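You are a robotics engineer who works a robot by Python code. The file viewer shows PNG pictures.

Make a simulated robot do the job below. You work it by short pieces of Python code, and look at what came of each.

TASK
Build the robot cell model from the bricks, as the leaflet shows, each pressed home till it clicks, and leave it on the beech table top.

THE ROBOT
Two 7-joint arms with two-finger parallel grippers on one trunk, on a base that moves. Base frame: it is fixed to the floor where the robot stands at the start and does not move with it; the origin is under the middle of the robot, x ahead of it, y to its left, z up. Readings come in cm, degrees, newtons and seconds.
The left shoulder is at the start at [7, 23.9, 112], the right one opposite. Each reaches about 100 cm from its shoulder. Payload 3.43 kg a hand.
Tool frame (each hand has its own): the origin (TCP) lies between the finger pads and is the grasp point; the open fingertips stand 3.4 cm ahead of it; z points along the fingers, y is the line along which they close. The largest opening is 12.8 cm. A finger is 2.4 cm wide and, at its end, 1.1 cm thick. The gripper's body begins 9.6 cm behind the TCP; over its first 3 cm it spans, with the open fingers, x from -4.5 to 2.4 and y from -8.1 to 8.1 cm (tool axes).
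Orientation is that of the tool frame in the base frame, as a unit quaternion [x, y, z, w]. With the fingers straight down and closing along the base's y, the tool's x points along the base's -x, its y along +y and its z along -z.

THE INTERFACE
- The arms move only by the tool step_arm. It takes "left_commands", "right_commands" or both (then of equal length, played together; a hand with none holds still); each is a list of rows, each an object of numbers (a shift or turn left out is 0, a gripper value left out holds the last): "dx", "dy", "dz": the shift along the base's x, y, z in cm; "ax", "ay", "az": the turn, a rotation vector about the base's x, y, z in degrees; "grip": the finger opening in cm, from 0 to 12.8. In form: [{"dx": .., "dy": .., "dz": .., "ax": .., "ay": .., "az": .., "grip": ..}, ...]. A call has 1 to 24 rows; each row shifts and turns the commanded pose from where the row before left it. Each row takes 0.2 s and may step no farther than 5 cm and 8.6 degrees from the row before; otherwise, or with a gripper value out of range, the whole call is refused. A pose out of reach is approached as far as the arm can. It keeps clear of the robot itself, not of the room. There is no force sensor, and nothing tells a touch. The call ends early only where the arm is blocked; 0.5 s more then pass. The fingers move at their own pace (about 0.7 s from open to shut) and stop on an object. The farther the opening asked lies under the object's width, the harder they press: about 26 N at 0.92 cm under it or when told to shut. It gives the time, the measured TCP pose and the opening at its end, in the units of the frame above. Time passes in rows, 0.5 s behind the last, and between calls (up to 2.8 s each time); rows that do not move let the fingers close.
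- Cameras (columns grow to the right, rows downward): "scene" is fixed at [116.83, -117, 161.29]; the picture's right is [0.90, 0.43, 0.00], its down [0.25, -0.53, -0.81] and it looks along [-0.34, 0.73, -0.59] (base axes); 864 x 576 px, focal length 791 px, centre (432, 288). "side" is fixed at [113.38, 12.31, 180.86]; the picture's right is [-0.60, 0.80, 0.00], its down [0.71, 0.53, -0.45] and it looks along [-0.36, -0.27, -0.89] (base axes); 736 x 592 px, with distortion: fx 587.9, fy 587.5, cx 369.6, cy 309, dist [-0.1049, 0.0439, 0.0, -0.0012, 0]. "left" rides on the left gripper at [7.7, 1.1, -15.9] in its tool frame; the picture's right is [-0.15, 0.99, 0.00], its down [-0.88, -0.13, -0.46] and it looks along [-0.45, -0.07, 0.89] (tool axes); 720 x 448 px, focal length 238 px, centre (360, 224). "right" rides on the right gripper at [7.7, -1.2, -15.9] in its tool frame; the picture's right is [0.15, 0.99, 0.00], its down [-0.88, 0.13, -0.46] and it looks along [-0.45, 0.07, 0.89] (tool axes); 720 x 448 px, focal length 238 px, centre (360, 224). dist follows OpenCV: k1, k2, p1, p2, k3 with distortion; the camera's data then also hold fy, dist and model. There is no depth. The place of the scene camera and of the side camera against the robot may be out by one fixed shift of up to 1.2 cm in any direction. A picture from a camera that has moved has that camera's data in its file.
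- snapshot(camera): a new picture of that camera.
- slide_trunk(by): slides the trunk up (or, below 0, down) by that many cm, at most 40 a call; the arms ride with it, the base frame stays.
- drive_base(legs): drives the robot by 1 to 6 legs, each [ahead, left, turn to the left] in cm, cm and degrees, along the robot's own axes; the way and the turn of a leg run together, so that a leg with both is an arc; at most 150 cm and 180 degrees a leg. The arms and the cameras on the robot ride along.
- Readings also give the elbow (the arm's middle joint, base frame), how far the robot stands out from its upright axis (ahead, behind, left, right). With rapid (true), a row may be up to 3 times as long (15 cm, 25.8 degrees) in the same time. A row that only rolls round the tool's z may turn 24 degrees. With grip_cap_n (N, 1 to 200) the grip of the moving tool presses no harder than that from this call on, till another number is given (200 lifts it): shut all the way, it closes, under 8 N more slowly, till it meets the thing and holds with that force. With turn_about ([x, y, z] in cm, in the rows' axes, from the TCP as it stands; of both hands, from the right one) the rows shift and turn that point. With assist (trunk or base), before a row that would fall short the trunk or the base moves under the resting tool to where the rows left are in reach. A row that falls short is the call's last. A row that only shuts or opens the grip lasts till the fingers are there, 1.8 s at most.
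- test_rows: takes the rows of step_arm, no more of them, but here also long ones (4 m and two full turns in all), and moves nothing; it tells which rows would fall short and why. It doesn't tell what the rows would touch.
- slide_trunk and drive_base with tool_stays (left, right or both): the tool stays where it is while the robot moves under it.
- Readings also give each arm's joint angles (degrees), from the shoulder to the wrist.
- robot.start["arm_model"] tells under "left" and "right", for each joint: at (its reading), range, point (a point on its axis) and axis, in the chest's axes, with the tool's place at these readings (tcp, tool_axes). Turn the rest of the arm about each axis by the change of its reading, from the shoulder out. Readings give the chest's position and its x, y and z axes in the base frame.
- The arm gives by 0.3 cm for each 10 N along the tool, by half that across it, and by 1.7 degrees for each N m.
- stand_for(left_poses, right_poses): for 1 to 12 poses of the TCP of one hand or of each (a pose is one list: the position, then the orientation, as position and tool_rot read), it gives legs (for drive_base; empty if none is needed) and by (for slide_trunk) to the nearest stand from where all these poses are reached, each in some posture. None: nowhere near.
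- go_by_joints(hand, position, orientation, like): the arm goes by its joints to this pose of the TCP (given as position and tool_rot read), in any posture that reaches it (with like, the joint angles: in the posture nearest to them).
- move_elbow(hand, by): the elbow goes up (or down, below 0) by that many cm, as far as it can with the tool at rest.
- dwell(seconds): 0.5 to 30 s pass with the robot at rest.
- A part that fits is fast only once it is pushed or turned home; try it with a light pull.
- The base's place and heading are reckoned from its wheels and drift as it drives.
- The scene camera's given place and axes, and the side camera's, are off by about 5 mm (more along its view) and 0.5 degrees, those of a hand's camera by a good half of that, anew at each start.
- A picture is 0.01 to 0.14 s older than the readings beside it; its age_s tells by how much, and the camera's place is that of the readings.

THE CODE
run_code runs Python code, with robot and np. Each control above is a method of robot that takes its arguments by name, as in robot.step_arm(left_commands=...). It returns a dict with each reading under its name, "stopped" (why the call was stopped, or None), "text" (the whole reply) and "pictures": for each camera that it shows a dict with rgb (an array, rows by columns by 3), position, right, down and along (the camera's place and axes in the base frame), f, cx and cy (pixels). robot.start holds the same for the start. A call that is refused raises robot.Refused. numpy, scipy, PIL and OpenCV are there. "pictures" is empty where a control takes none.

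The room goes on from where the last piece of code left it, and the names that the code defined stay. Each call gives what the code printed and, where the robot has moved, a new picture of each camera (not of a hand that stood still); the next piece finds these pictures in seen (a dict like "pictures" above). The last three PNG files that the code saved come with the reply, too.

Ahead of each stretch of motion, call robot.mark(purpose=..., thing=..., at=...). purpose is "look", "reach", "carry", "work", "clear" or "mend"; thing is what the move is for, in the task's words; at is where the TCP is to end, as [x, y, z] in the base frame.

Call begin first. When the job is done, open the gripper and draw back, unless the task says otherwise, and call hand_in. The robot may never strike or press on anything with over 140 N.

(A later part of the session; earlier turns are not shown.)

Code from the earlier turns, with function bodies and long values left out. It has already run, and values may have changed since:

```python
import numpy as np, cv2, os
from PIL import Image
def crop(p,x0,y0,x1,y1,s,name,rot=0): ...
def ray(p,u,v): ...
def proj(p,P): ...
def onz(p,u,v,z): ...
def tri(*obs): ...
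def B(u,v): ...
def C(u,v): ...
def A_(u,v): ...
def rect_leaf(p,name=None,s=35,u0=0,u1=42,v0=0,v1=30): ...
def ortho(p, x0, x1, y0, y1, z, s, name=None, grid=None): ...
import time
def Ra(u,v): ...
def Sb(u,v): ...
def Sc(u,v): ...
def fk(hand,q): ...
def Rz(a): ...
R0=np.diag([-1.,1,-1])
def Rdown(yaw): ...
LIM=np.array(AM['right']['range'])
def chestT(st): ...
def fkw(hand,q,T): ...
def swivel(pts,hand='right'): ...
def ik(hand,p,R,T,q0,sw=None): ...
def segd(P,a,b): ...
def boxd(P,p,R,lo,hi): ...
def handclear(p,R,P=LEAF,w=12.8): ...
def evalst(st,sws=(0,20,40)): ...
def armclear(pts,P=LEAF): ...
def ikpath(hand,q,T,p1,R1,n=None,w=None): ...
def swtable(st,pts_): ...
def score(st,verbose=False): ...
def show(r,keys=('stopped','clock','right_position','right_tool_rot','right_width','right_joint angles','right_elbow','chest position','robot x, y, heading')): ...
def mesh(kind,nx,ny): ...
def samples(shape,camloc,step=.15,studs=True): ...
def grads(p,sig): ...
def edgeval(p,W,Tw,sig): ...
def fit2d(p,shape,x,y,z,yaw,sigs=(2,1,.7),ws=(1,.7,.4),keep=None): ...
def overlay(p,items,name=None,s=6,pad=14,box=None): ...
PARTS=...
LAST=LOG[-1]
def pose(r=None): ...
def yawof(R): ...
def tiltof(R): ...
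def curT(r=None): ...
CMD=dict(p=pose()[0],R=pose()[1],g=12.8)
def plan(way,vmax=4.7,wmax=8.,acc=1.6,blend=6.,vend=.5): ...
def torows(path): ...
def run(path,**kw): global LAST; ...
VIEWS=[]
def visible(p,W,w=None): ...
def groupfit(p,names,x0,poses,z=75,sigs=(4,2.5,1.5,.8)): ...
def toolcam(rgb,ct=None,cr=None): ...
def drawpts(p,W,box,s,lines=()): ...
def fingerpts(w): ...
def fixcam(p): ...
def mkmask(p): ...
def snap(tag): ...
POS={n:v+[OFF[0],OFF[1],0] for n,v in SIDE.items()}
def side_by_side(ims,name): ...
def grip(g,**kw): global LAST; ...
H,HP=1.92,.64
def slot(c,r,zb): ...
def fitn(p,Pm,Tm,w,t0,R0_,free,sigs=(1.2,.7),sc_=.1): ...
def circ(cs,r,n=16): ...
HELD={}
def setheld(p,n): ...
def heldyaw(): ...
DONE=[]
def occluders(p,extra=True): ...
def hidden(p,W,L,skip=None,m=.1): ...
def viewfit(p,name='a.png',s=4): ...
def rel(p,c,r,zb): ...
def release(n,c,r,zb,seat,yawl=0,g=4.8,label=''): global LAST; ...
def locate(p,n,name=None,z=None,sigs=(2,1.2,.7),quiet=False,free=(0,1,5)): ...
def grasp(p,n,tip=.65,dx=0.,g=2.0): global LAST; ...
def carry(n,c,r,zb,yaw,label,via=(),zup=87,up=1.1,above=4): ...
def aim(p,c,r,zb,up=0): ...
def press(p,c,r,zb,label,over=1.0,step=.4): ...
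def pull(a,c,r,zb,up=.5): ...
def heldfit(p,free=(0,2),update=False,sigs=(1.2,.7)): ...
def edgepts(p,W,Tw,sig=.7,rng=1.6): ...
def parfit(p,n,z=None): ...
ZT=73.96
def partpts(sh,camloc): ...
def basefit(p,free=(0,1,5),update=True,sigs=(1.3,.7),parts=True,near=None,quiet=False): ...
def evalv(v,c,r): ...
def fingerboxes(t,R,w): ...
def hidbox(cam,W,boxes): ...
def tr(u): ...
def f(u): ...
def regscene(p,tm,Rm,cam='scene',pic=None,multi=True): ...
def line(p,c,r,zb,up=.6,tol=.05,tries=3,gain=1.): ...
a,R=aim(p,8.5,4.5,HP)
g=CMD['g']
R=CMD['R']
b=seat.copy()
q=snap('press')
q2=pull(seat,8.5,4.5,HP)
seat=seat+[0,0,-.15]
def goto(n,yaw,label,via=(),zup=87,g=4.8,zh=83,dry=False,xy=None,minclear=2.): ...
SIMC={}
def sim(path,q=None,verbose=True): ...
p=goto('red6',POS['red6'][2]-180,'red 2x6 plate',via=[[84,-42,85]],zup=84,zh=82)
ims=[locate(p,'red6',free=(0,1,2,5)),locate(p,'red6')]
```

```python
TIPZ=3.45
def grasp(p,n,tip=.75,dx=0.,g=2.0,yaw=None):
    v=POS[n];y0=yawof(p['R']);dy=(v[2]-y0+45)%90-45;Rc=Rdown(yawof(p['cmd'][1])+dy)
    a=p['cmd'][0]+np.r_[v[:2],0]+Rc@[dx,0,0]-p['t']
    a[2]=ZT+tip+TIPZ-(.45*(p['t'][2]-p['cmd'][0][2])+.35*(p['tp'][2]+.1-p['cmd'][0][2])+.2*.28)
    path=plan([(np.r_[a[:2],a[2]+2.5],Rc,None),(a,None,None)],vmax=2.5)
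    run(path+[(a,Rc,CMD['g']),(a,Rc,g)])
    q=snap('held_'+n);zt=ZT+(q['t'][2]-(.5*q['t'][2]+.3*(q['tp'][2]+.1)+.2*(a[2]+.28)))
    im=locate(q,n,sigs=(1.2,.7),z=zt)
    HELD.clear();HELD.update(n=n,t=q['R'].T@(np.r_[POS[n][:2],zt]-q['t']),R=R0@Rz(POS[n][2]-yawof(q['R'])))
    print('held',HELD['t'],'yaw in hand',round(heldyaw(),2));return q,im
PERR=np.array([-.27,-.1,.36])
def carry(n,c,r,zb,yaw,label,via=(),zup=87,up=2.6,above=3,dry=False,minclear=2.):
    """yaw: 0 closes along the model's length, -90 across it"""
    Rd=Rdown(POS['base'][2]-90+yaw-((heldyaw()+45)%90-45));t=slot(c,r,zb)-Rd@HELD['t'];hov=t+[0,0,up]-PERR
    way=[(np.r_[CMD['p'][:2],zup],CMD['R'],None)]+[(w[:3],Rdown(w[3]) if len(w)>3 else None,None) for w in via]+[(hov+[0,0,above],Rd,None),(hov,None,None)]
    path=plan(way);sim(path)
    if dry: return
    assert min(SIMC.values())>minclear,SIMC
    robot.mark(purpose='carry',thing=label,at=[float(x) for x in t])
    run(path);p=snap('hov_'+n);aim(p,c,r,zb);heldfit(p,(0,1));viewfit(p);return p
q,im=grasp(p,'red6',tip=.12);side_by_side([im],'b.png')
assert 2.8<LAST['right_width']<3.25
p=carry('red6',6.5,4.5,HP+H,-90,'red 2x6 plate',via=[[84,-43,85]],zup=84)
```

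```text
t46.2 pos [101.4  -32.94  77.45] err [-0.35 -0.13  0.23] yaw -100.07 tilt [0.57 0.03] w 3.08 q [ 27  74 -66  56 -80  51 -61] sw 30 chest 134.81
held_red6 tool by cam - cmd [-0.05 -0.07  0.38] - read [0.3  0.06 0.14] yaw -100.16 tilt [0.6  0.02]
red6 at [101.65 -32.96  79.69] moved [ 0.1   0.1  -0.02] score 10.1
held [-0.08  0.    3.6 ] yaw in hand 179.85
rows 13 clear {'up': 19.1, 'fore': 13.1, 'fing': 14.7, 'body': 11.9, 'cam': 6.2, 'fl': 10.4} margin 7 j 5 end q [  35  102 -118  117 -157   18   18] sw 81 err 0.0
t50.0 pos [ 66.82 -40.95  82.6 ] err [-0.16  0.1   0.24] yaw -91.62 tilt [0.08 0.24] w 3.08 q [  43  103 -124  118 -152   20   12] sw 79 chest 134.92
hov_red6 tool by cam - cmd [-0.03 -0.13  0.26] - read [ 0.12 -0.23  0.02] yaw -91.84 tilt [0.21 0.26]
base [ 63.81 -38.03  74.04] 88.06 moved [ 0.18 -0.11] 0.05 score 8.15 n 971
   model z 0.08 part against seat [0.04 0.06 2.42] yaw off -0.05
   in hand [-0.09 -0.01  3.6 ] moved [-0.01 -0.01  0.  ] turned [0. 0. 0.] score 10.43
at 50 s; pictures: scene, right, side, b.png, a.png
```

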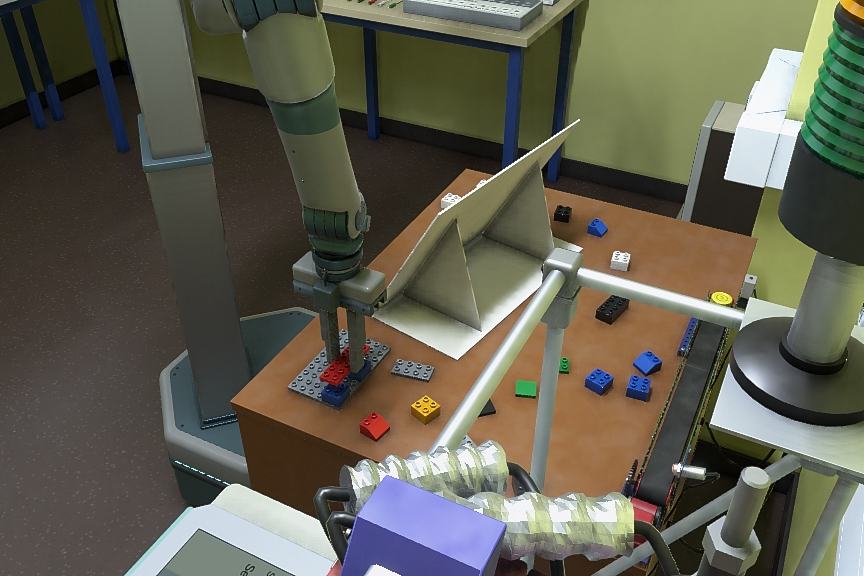

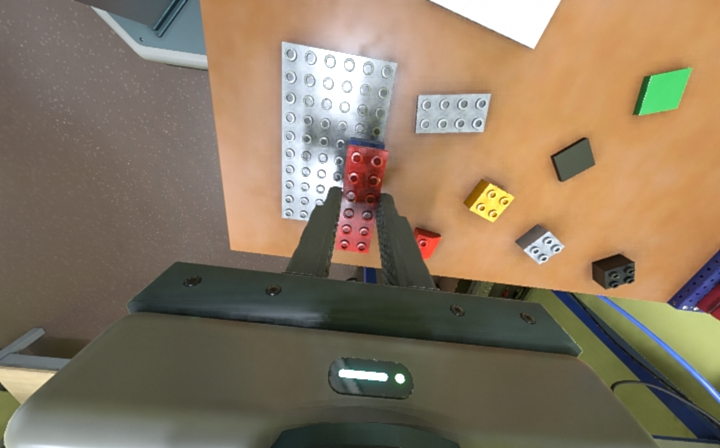

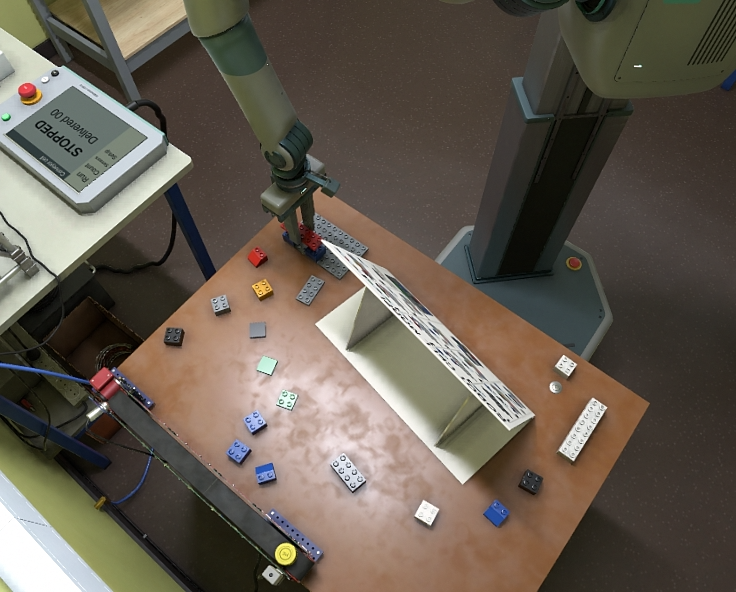

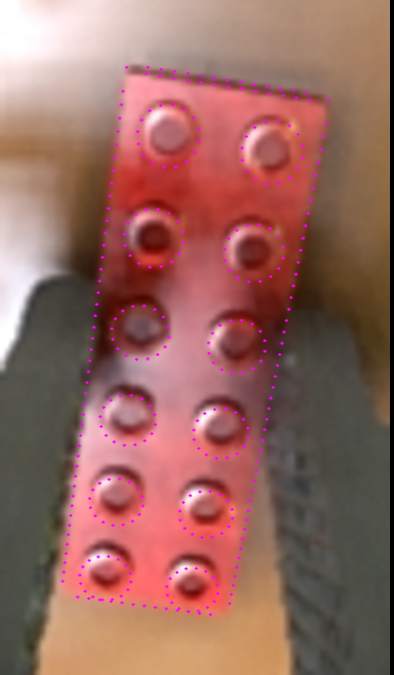

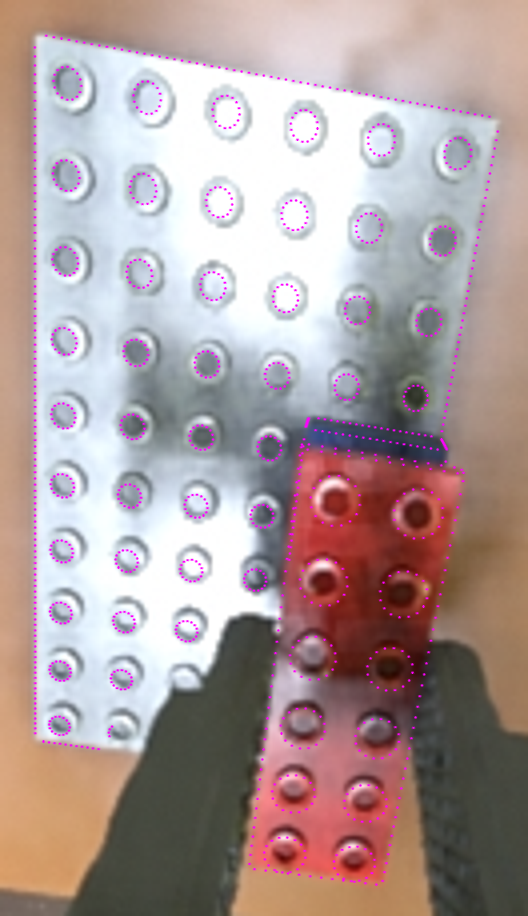

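```python
def lower(p,c,r,zb,up=.7):
    a,R=aim(p,c,r,zb,up);z0=CMD['p'][2];g=CMD['g']
    run([(np.r_[a[:2],z0+(a[2]-z0)*f],R,g) for f in(.45,.8,1)]);q=snap('low');aim(q,c,r,zb);viewfit(q);return q
def press(p,c,r,zb,label,over=.8,step=.35,gain=.8):
    a,R=aim(p,c,r,zb);a[:2]=CMD['p'][:2]+gain*(a[:2]-CMD['p'][:2]);robot.mark(purpose='work',thing=label,at=[float(x) for x in a+PERR]);g=CMD['g']
    z1=CMD['p'][2];n=max(2,int(np.ceil((z1-.15-(a[2]-over))/step)))
    path=[(np.r_[a[:2],z],R,g) for z in np.linspace(z1-.15,a[2]-over,n+1)]
    run(path+[path[-1]]);q=snap('press');aim(q,c,r,zb);q['hf']=heldfit(q,(0,));viewfit(q);return a,q
p=lower(p,6.5,4.5,HP+H)
if np.hypot(*p['d'][:2])<.11:
    seat,q=press(p,6.5,4.5,HP+H,'red 2x6 plate')
    heldfit(q,(0,2))
    crop(robot.snapshot(camera='scene')['pictures']['scene'],305,340,385,415,8,'b.png')
```

```text
base [ 63.81 -38.03  74.04] 88.06 moved [0. 0.] 0.0 score 8.13 n 940
   model z 0.08 part against seat [0.04 0.06 2.42] yaw off -0.05
t51.0 pos [ 66.76 -41.07  80.87] err [-0.18  0.04  0.23] yaw -91.78 tilt [0.08 0.24] w 3.08 q [  46  101 -129  116 -156   19   16] sw 80 chest 134.92
low tool by cam - cmd [-0.    0.08  0.49] - read [0.17 0.04 0.26] yaw -91.87 tilt [0.23 0.19]
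base [ 63.86 -37.81  74.12] 88.0 moved [0.05 0.22] -0.06 score 8.85 n 884
   model z 0.16 part against seat [-0.03 -0.    0.85] yaw off -0.01
base [ 63.86 -37.81  74.12] 87.99 moved [-0.  0.] -0.0 score 8.8 n 926
   model z 0.16 part against seat [-0.02 -0.    0.85] yaw off -0.01
t52.6 pos [ 66.83 -41.11  80.07] err [-0.13 -0.    1.08] yaw -91.94 tilt [0.08 0.08] w 3.08 q [  48  100 -132  114 -160   19   20] sw 81 chest 134.93
press tool by cam - cmd [-0.09 -0.02  1.16] - read [ 0.03 -0.02  0.08] yaw -91.96 tilt [-0.06  0.15]
base [ 63.72 -37.98  74.03] 88.1 moved [-0.14 -0.17] 0.11 score 9.44 n 915
   model z 0.07 part against seat [ 0.05  0.06 -0.04] yaw off -0.21
   in hand [-0.1  0.   3.6] moved [-0.02  0.    0.  ] turned [0. 0. 0.] score 10.49
   in hand [-0.13  0.    3.67] moved [-0.04  0.    0.06] turned [0. 0. 0.] score 10.53
at 53 s; pictures: scene, right, side, a.png, b.png
```

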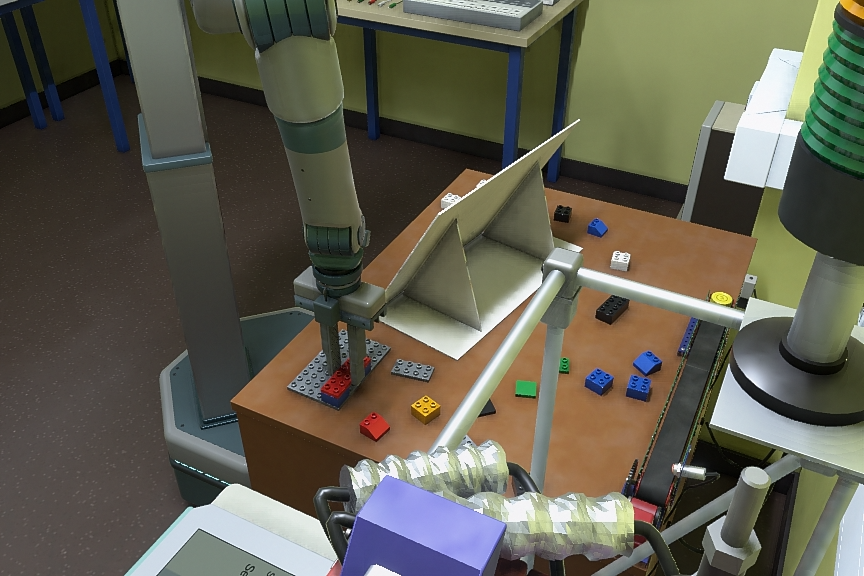

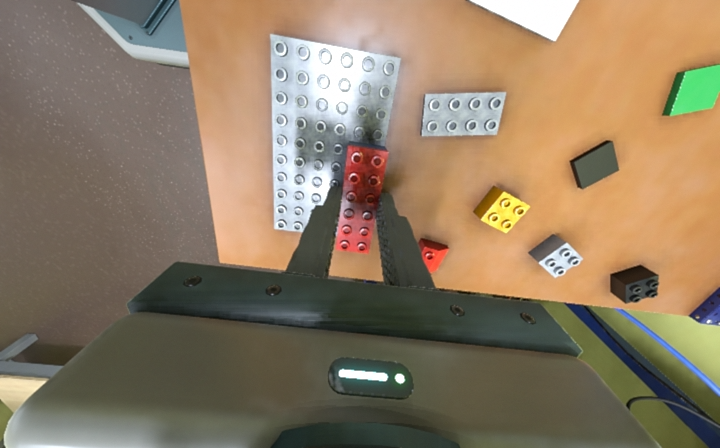

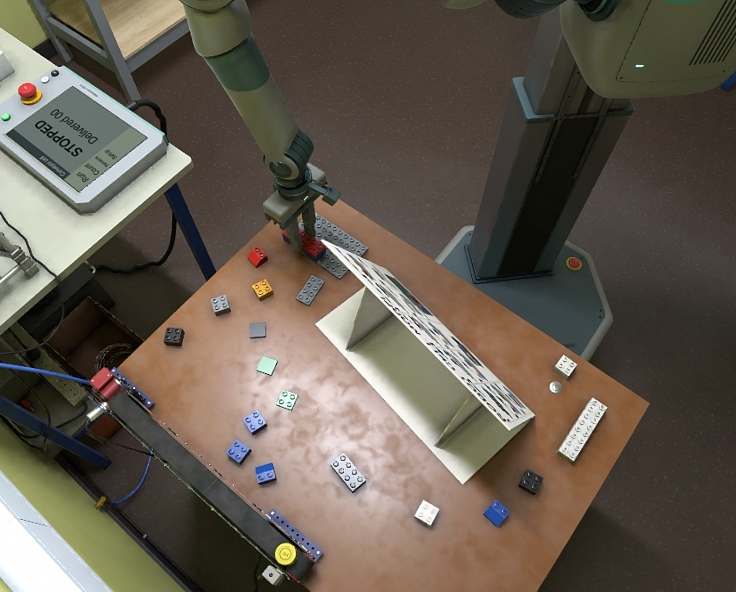

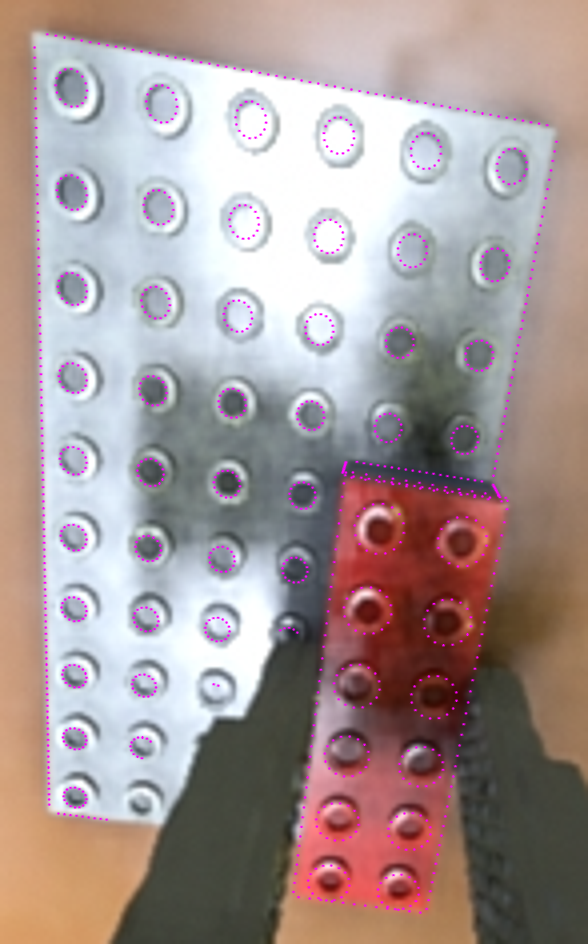

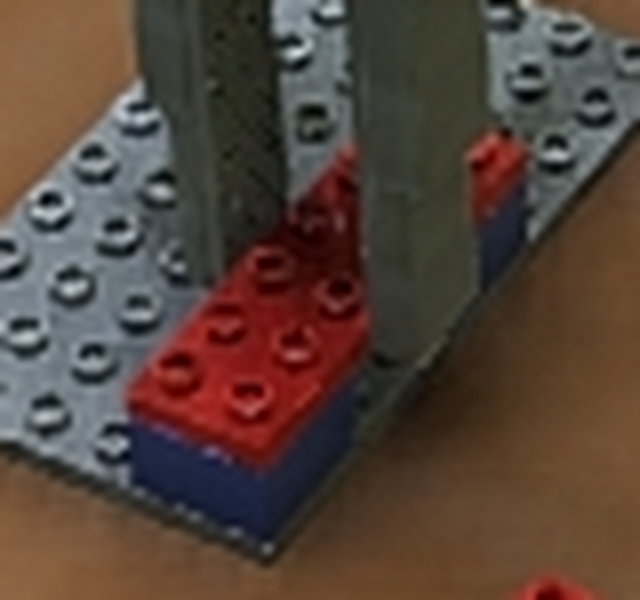

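```python
def pull(a,q,c,r,zb,up=.5):
    z=a[2]+min(0,q['d'][2]);a=np.r_[a[:2],z]
    run([(a+[0,0,-.15],CMD['R'],CMD['g']),(a+[0,0,up],CMD['R'],CMD['g'])]);b=POS['base'].copy();q2=snap('pull');aim(q2,c,r,zb);viewfit(q2)
    ok=abs(q2['d'][2]-q['d'][2])<.15 and q2['mz']>.2;print('HOLDS' if ok else 'NOT SURE');return a,ok
seat,ok=pull(seat,q,6.5,4.5,HP+H)
if ok:
    release('red6',6.5,4.5,HP+H,seat,label='red 2x6 plate')
    p=goto('green',POS['green'][2]-90,'green 2x2 plate',via=[[84,-43,85],[93,-35,85]],zup=85,zh=82)
    ims=[locate(p,'green'),locate(p,'gtile')];side_by_side(ims,'a.png')
```

```text
t53.7 pos [ 66.72 -41.28  80.44] err [-0.24 -0.17  0.19] yaw -91.78 tilt [0.25 0.24] w 3.07 q [  47  100 -130  115 -158   19   18] sw 81 chest 134.84
pull tool by cam - cmd [-0.05 -0.29  0.34] - read [ 0.19 -0.12  0.14] yaw -91.81 tilt [0.2  0.27]
base [ 63.73 -38.27  74.51] 88.31 moved [ 0.01 -0.29] 0.21 score 9.37 n 935
   model z 0.55 part against seat [ 0.07  0.06 -0.09] yaw off -0.27
HOLDS
released red6 4.77 None
rows 13 clear {'up': 21.6, 'fore': 12.9, 'fing': 14.8, 'body': 10.6, 'cam': 6.1, 'fl': 10.3} margin 10 j 5 end q [  20   78  -54   84 -100   57  -58] sw 21 err 0.01
t57.8 pos [ 95.   -21.94  82.21] err [-0.41 -0.07  0.21] yaw -73.17 tilt [0.07 0.09] w 4.77 q [ 29  80 -66  86 -98  53 -56] sw 26 chest 135.06
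h_green tool by cam - cmd [-0.26 -0.14  0.22] - read [ 0.14 -0.07  0.01] yaw -73.24 tilt [ 0.11 -0.01]
green at [ 95.45 -21.93  16.9 ] moved [ 0.04 -0.06  0.15] score 9.1
code19:9: RuntimeWarning: invalid value encountered in scalar divide
  t,R=tr(u);return -(w*edgeval(p,Pm@R.T+t,Tm@R.T,sig)**.7).sum()/w.sum()
gtile at [ 92.45 -29.5   17.69] moved [0. 0. 0.] score nan
at 58 s; pictures: scene, right, side, a.png
```

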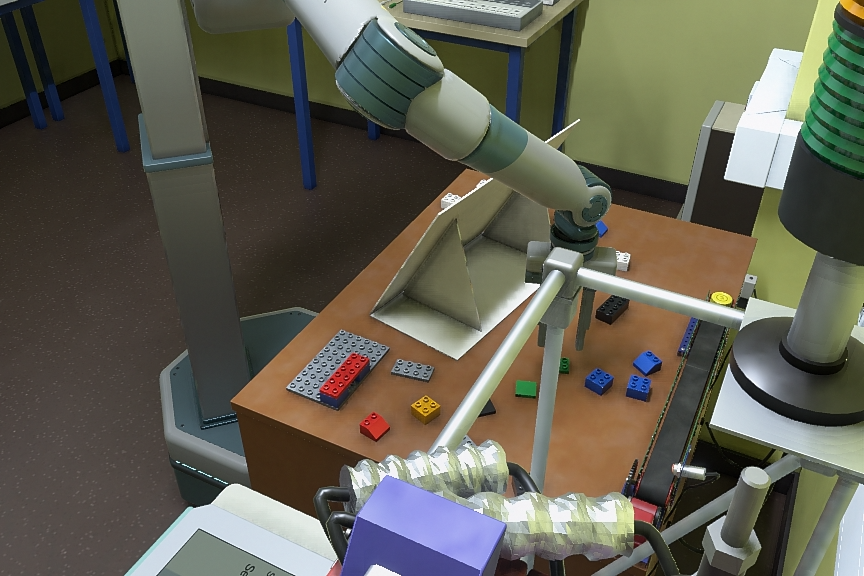

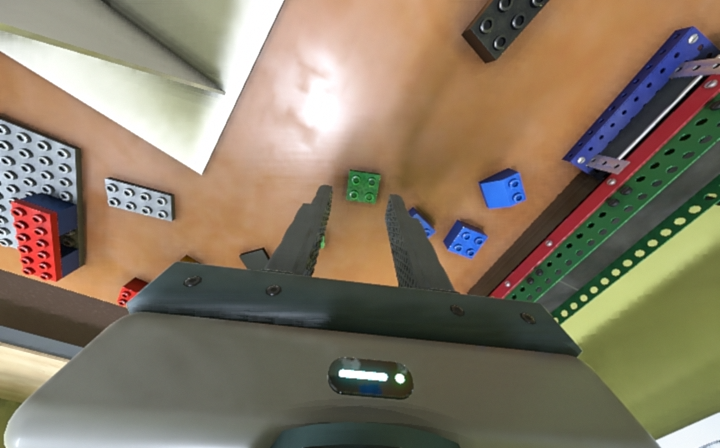

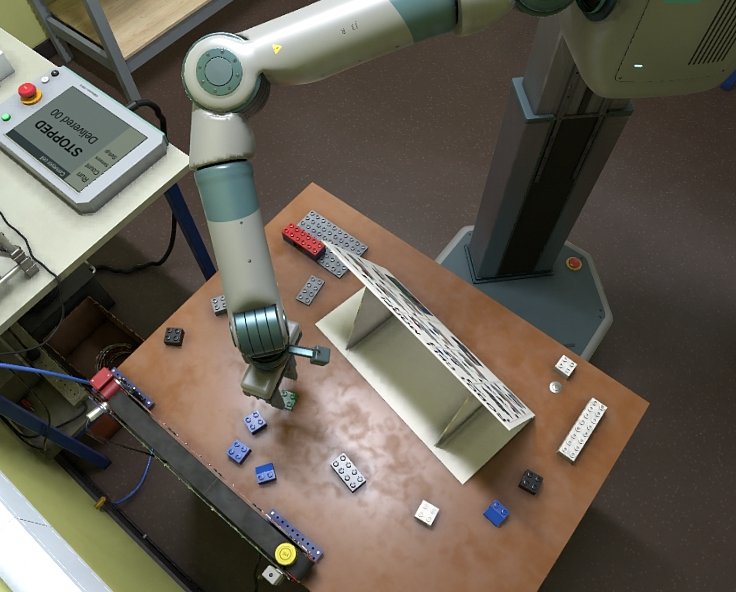

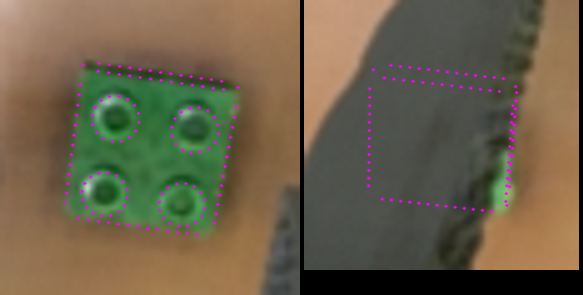

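```python
q,im=grasp(p,'green',tip=.15)
assert 2.8<LAST['right_width']<3.25
Z3=2*HP+H
p=carry('green',4.5,4.5,Z3,-90,'green 2x2 plate',via=[[92,-36,85.5],[82,-43,86]],zup=84)
p=lower(p,4.5,4.5,Z3)
if np.hypot(*p['d'][:2])<.11:
    seat,q=press(p,4.5,4.5,Z3,'green 2x2 plate')
    if q['d'][2]<.15: seat,ok=pull(seat,q,4.5,4.5,Z3)
side_by_side([im,np.array(Image.fromarray(robot.snapshot(camera='scene')['pictures']['scene']['rgb']).crop((305,335,385,410)).resize((480,450),Image.LANCZOS))],'b.png')
```

```text
t60.4 pos [ 95.32 -21.95  77.5 ] err [-0.39 -0.16  0.2 ] yaw -73.17 tilt [ 0.09 -0.07] w 3.08 q [ 28  75 -67  79 -98  50 -59] sw 26 chest 135.06
held_green tool by cam - cmd [-0.13 -0.16  0.27] - read [ 0.26 -0.01  0.07] yaw -73.22 tilt [ 0.17 -0.  ]
green at [ 95.55 -21.92  17.  ] moved [0.1  0.01 0.1 ] score 9.5
held [ 0.04 -0.01  3.62] yaw in hand 90.22
rows 13 clear {'up': 20.0, 'fore': 11.0, 'fing': 11.9, 'body': 9.5, 'cam': 4.3, 'fl': 8.6} margin 9 j 5 end q [  32  101 -113  120 -155   22   18] sw 78 err 0.0
t63.7 pos [ 66.96 -38.43  83.27] err [-0.25 -0.12  0.25] yaw -92.11 tilt [0.25 0.24] w 3.08 q [  40  103 -119  121 -151   24   13] sw 76 chest 134.89
hov_green tool by cam - cmd [-0.2  -0.2   0.29] - read [ 0.05 -0.08  0.04] yaw -92.15 tilt [0.26 0.29]
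base [ 63.6  -38.17  73.95] 88.45 moved [-0.12  0.09] 0.14 score 8.75 n 1015
   model z -0.01 part against seat [ 0.18 -0.22  2.53] yaw off -0.38
   in hand [0.02 0.01 3.62] moved [-0.03  0.03  0.  ] turned [0. 0. 0.] score 9.28
base [ 63.6  -38.17  73.95] 88.46 moved [ 0. -0.] 0.0 score 8.8 n 1026
   model z -0.01 part against seat [ 0.18 -0.22  2.53] yaw off -0.39
t65.6 pos [ 66.72 -38.04  81.39] err [-0.31  0.04  0.2 ] yaw -91.62 tilt [0.16 0.16] w 3.08 q [  42  100 -123  119 -156   23   18] sw 77 chest 134.89
low tool by cam - cmd [-0.18 -0.07  0.38] - read [ 0.13 -0.11  0.18] yaw -91.72 tilt [0.19 0.1 ]
base [ 63.59 -38.09  74.02] 88.46 moved [-0.02  0.08] 0.01 score 9.64 n 1017
   model z 0.06 part against seat [0.04 0.07 0.73] yaw off 0.04
base [ 63.59 -38.09  74.02] 88.47 moved [ 0. -0.] 0.0 score 9.66 n 1028
   model z 0.06 part against seat [0.04 0.07 0.73] yaw off 0.03
t66.9 pos [ 66.77 -38.08  80.72] err [-0.23  0.06  1.07] yaw -91.78 tilt [-0. -0.] w 3.09 q [  43   99 -125  118 -158   23   20] sw 79 chest 134.87
press tool by cam - cmd [-0.28 -0.1   0.93] - read [-0.05 -0.15 -0.13] yaw -91.85 tilt [0.03 0.07]
base [ 63.47 -38.17  73.82] 88.75 moved [-0.12 -0.08] 0.29 score 9.48 n 1026
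   model z -0.14 part against seat [ 0.05  0.05 -0.05] yaw off -0.39
   in hand [-0.03 -0.01  3.62] moved [-0.07  0.    0.  ] turned [0. 0. 0.] score 8.21
t68.0 pos [ 66.79 -38.13  81.16] err [-0.21  0.01  0.26] yaw -91.62 tilt [0.24 0.08] w 3.09 q [  42  100 -123  119 -156   23   19] sw 78 chest 134.83
pull tool by cam - cmd [-0.11  0.09  0.23] - read [ 0.1   0.08 -0.03] yaw -91.66 tilt [0.19 0.11]
base [ 63.62 -38.    74.36] 88.96 moved [0.15 0.17] 0.2 score 9.66 n 948
   model z 0.4 part against seat [ 0.05  0.05 -0.05] yaw off -0.4
HOLDS
at 68 s; pictures: scene, right, side, a.png, b.png
```

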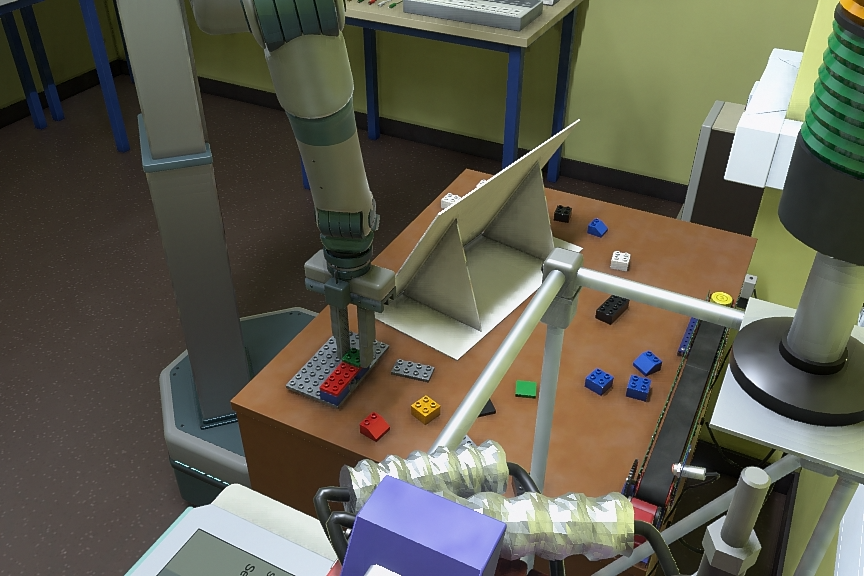

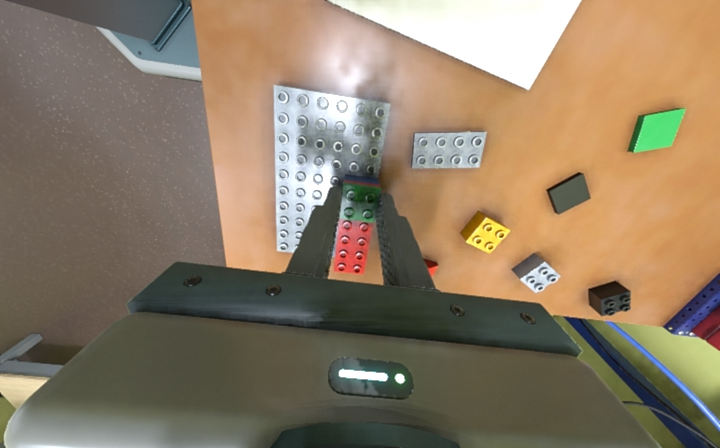

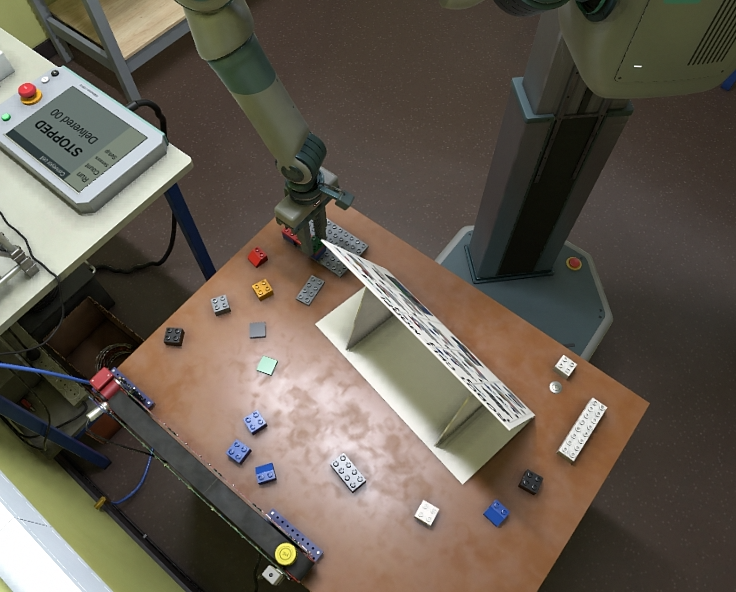

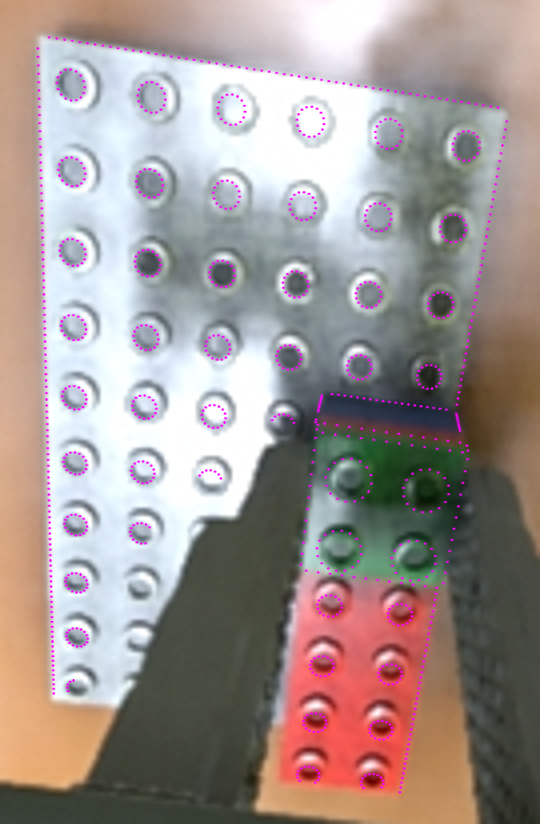

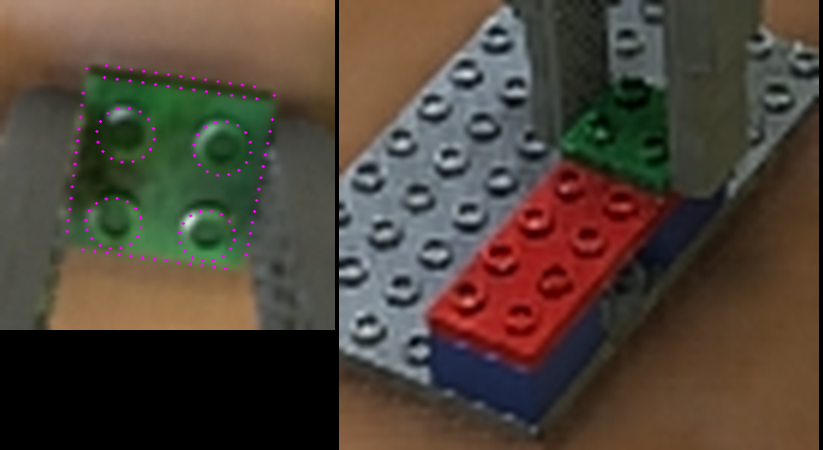

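```python
BIAS=np.zeros(3)
def aim(p,c,r,zb,up=0):
    t,R=basefit(p,free=(0,1,2,5),quiet=True);d=p['t']+p['R']@HELD['t']-(t+R@[(4.5-c)*1.6,(2.5-r)*1.6,zb])-BIAS
    dy=(POS['base'][2]-yawof(p['R'])-heldyaw()+45)%90-45
    if 'd' not in p: print('   model',t,round(POS['base'][2],2),'part against seat',d,'yaw off',round(-dy,2))
    p['d']=d;p['mz']=t[2]-ZT;Rc=Rdown(yawof(p['cmd'][1])+dy)
    return p['cmd'][0]-d+[0,0,up]+(p['cmd'][1]-Rc)@HELD['t']*[1,1,0],Rc
def scenecrop(box=(295,325,395,415),s=5):
    im=robot.snapshot(camera='scene')['pictures']['scene']['rgb'];return np.array(Image.fromarray(im).crop(box).resize(((box[2]-box[0])*s,(box[3]-box[1])*s),Image.LANCZOS))
release('green',4.5,4.5,Z3,seat,label='green 2x2 plate')
p=goto('gtile',POS['gtile'][2]-90,'green 2x2 tile',via=[[83,-43,85.5]],zup=85,zh=82)
im0=locate(p,'gtile')
q,im=grasp(p,'gtile',tip=.17)
assert 2.8<LAST['right_width']<3.25
BIAS=np.array([.05,-.02,0])
p=carry('gtile',6.5,4.5,Z3,-90,'green 2x2 tile',via=[[83,-43,86]],zup=84)
p=lower(p,6.5,4.5,Z3,up=.85)
side_by_side([im0,im,scenecrop()],'b.png')
```

```text
released green 4.77 None
rows 11 clear {'up': 27.0, 'fore': 10.6, 'fing': 11.9, 'body': 9.0, 'cam': 4.1, 'fl': 8.4} margin 11 j 5 end q [ 19  86 -65  87 -92  44 -63] sw 38 err 0.01
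t71.7 pos [ 92.18 -29.47  82.27] err [-0.27  0.03  0.27] yaw -72.34 tilt [0.2  0.28] w 4.77 q [ 22  88 -69  89 -92  43 -62] sw 39 chest 134.69
h_gtile tool by cam - cmd [-0.1  -0.06  0.43] - read [ 0.16 -0.09  0.16] yaw -72.43 tilt [0.11 0.17]
gtile at [ 92.44 -29.58  17.49] moved [-0.   -0.08 -0.2 ] score 9.4
t73.4 pos [ 92.28 -29.54  77.41] err [-0.27 -0.01  0.21] yaw -72.34 tilt [0.3  0.21] w 3.04 q [ 20  82 -69  82 -92  41 -64] sw 39 chest 134.69
held_gtile tool by cam - cmd [-0.13 -0.08  0.38] - read [ 0.14 -0.07  0.17] yaw -72.25 tilt [0.21 0.18]
gtile at [ 92.39 -29.58  18.02] moved [-0.05 -0.    0.53] score 9.7
held [0.04 0.   3.58] yaw in hand 90.27
rows 11 clear {'up': 24.7, 'fore': 12.0, 'fing': 14.7, 'body': 9.0, 'cam': 6.3, 'fl': 10.6} margin 11 j 5 end q [  38  103 -120  117 -153   19   13] sw 79 err 0.01
t76.3 pos [ 66.71 -41.19  83.38] err [-0.31  0.01  0.4 ] yaw -91.13 tilt [0.41 0.24] w 3.04 q [  46  105 -126  118 -148   20    6] sw 77 chest 134.98
hov_gtile tool by cam - cmd [-0.19 -0.09  0.52] - read [ 0.12 -0.1   0.12] yaw -91.42 tilt [0.24 0.24]
   model [ 63.64 -38.12  74.08] 88.53 part against seat [0.01 0.15 2.64] yaw off 0.33
   in hand [0.04 0.03 3.58] moved [0.   0.03 0.  ] turned [0. 0. 0.] score 9.26
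t77.3 pos [ 66.75 -41.43  81.57] err [-0.26 -0.08  0.38] yaw -91.62 tilt [0.25 0.24] w 3.04 q [  49  103 -130  116 -151   19   10] sw 78 chest 134.98
low tool by cam - cmd [ 0.01 -0.23  0.37] - read [ 0.28 -0.15 -0.02] yaw -91.8 tilt [0.25 0.14]
   model [ 63.63 -38.25  74.01] 88.68 part against seat [ 0.21 -0.01  0.76] yaw off -0.21
at 77 s; pictures: scene, right, side, a.png, b.png
```

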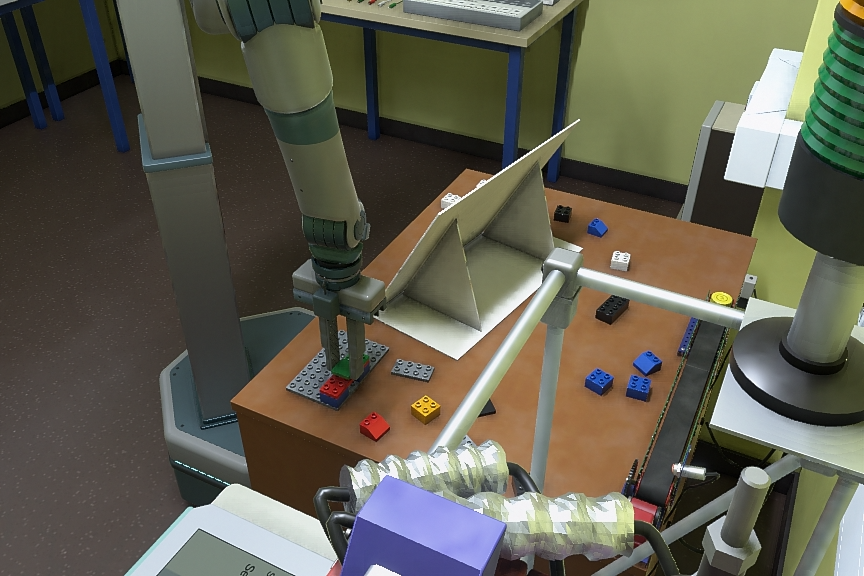

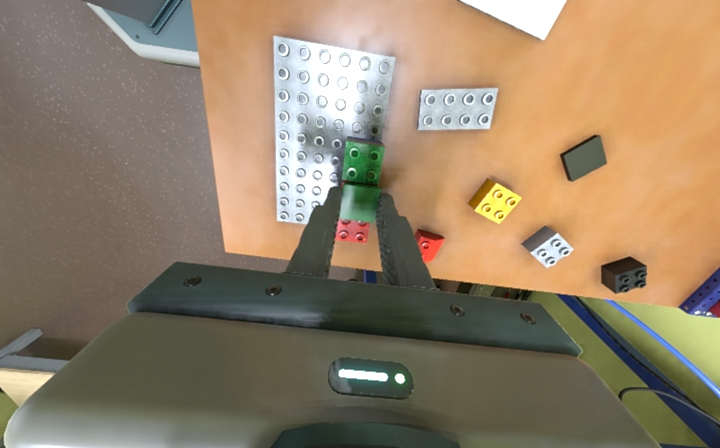

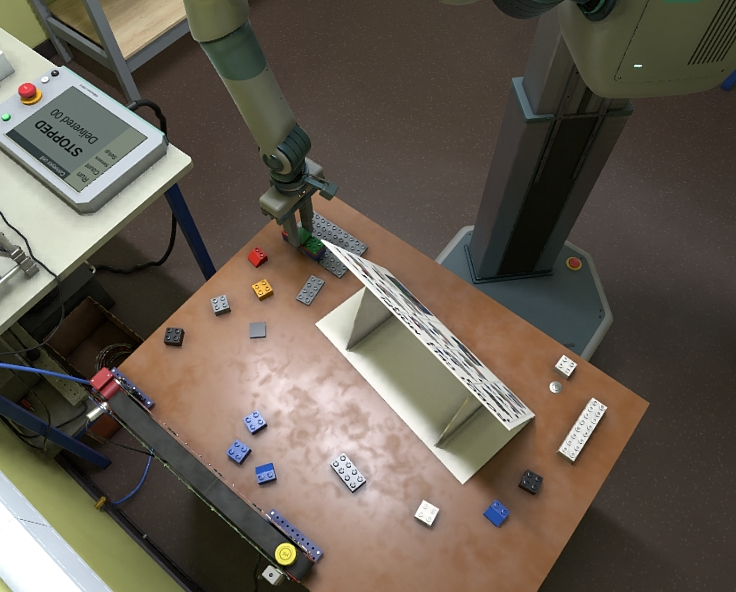

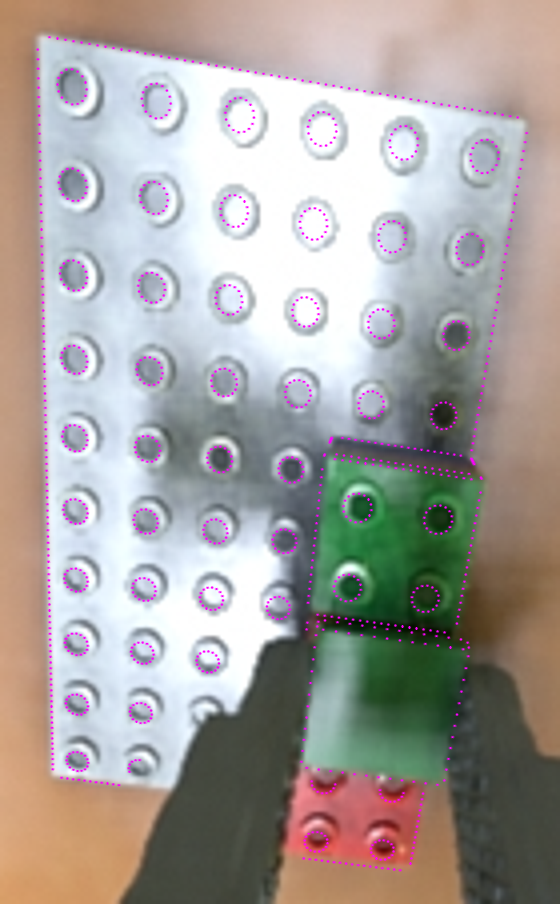

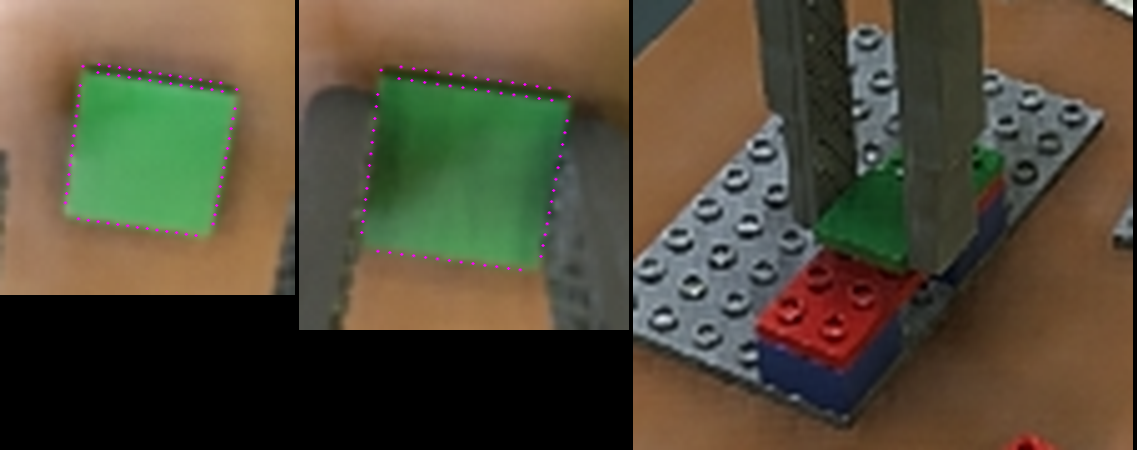

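```python
def basefit(p,free=(0,1,5),update=True,sigs=(.7,),parts=True,quiet=False):
    b=POS['base'];Rb=Rz(b[2]);tb=np.r_[b[:2],ZT];L=occluders(p);Ps=[];Ts=[];ws=[]
    if 'fit' in p and p['fit'][0]==(free,len(DONE)):
        t,R=p['fit'][1:]
        if update: POS['base']=np.r_[t[:2],np.degrees(np.arctan2(R[1,0],R[0,0]))]
        return t,R
    for n,sh,t,a in [('base',PARTS['base'][0],np.zeros(3),0)]+(DONE if parts else []):
        Rl=Rz(a);Pm,Tm,w=partpts(sh,(Rb@Rl).T@(p['position']-tb-Rb@t));st=mesh(*sh)[3]
        if len(st):
            c,ct=circ(st+[0,0,.33],.49);Pm=np.vstack([Pm,c]);Tm=np.vstack([Tm,ct]);w=np.r_[w,.5*np.ones(len(c))]
        Pm=Pm@Rl.T+t;Tm=Tm@Rl.T;W=Pm@Rb.T+tb;m=visible(p,W)&~hidden(p,W,L,n)
        Ps.append(Pm[m]);Ts.append(Tm[m]);ws.append(w[m])
    Pm,Tm,w=np.vstack(Ps),np.vstack(Ts),np.concatenate(ws);W=Pm@Rb.T+tb;T=Tm@Rb.T
    gr=np.arange(-.48,.5,.08);zs=(-.2,0,.2,.45) if 2 in free else (0,)
    c=sorted(((-(w[::3]*edgeval(p,W[::3]+[dx,dy,dz],T[::3],.7)**.7).sum(),dx,dy,dz) for dx in gr for dy in gr for dz in zs))
    starts=[np.array(c[0][1:])]
    for k in c[1:60]:
        if len(starts)<3 and min(np.linalg.norm(np.array(k[1:])-s) for s in starts)>.19: starts.append(np.array(k[1:]))
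    res=sorted((fitn(p,Pm,Tm,w,tb+s,Rb,free,sigs=sigs) for s in starts),key=lambda x:-x[2]);t,R,s=res[0];yaw=np.degrees(np.arctan2(R[1,0],R[0,0]))
    if not quiet: print('base',t,round(yaw,2),'score',[(round(x[2],2),x[0]) for x in res])
    if update: POS['base']=np.r_[t[:2],yaw]
    p['basepts']=(Pm@R.T+t)[w!=.5];p['fit']=((free,len(DONE)),t,R);p['score']=s
    return t,R
t0=time.time()
for v in(VIEWS[-2],p):
    v.pop('d');basefit(v,free=(0,1,2,5));aim(v,6.5,4.5,Z3)
print(time.time()-t0);viewfit(p)
```

```text
base [ 63.66 -38.12  74.07] 88.58 score [(np.float64(7.21), array([ 63.66, -38.12,  74.07])), (np.float64(7.21), array([ 63.66, -38.12,  74.07])), (np.float64(7.21), array([ 63.66, -38.12,  74.07]))]
   model [ 63.66 -38.12  74.07] 88.58 part against seat [-0.    0.15  2.65] yaw off 0.28
base [ 63.63 -38.25  74.02] 88.68 score [(np.float64(8.02), array([ 63.63, -38.25,  74.02])), (np.float64(8.02), array([ 63.63, -38.25,  74.02])), (np.float64(8.02), array([ 63.63, -38.25,  74.02]))]
   model [ 63.63 -38.25  74.02] 88.68 part against seat [ 0.21 -0.01  0.76] yaw off -0.21
6.871041774749756
at 77 s; pictures: a.png
```

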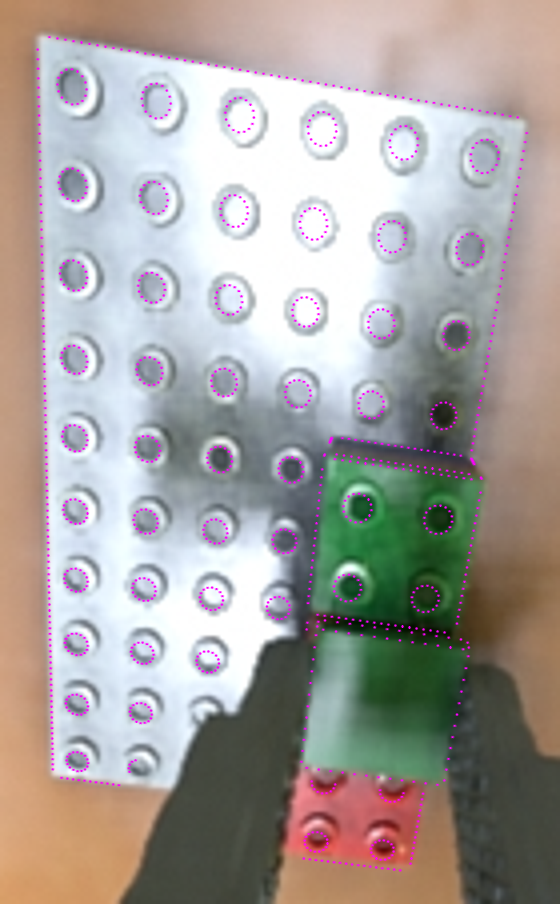

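```python
p=snap('rest');aim(p,6.5,4.5,Z3);heldfit(p,(0,1));print(p['age_s'],VIEWS[-2]['age_s'],np.abs(p['rgb'].astype(int)-VIEWS[-2]['rgb']).mean())
```

```text
rest tool by cam - cmd [ 0.01 -0.23  0.37] - read [ 0.28 -0.15 -0.02] yaw -91.8 tilt [0.25 0.14]
   model [ 63.63 -38.25  74.02] 88.68 part against seat [ 0.21 -0.01  0.76] yaw off -0.21
   in hand [ 0.01 -0.17  3.58] moved [-0.03 -0.17  0.  ] turned [0. 0. 0.] score 9.79
0.038 0.038 2.434800760582011
at 77 s; pictures: none, as the robot has not moved
```

```python
def trim(p,c,r,zb,up=None,tol=.08,tries=3):
    for i in range(tries):
        a,R=aim(p,c,r,zb,0)
        if np.hypot(*p['d'][:2])<tol: break
        a[:2]=CMD['p'][:2]+.85*(a[:2]-CMD['p'][:2]);a[2]=CMD['p'][2]-(.03 if up is None else max(0,p['d'][2]-up))
        run([(a,CMD['R'],CMD['g'])]*2);p=snap('trim');aim(p,c,r,zb)
    viewfit(p);return p
p=trim(p,6.5,4.5,Z3)
ok=False
if np.hypot(*p['d'][:2])<.09:
    seat,q=press(p,6.5,4.5,Z3,'green 2x2 tile')
    if q['d'][2]<.15: seat,ok=pull(seat,q,6.5,4.5,Z3)
side_by_side([scenecrop()],'b.png')
```

```text
t77.9 pos [ 66.67 -41.43  81.38] err [-0.17 -0.09  0.22] yaw -91.70 tilt [0.25 0.24] w 3.04 q [  50  103 -131  116 -152   20   11] sw 78 chest 134.97
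trim tool by cam - cmd [ 0.03 -0.15  0.37] - read [ 0.2  -0.06  0.14] yaw -91.86 tilt [0.2  0.27]
   model [ 63.71 -38.2   74.08] 88.69 part against seat [-0.02  0.02  0.67] yaw off -0.28
t79.4 pos [ 66.58 -41.27  80.62] err [-0.28  0.09  0.93] yaw -91.46 tilt [0.08 0.08] w 3.05 q [  52  101 -134  114 -155   19   14] sw 79 chest 134.93
press tool by cam - cmd [-0.06  0.03  1.05] - read [ 0.22 -0.06  0.12] yaw -91.44 tilt [ 0.1  -0.03]
   model [ 63.65 -38.05  74.01] 88.64 part against seat [-0.03  0.06 -0.05] yaw off 0.19
   in hand [-0.03  0.    3.58] moved [-0.07  0.    0.  ] turned [0. 0. 0.] score 6.67
t80.4 pos [ 66.68 -41.56  81.12] err [-0.18 -0.2   0.18] yaw -91.46 tilt [0.16 0.16] w 3.05 q [  50  102 -132  115 -153   19   12] sw 79 chest 134.89
pull tool by cam - cmd [-0.01 -0.35  0.26] - read [ 0.16 -0.15  0.08] yaw -91.35 tilt [0.2  0.12]
   model [ 63.68 -38.45  74.49] 88.73 part against seat [-0.02  0.06 -0.07] yaw off 0.19
HOLDS
at 80 s; pictures: scene, right, side, a.png, b.png
```

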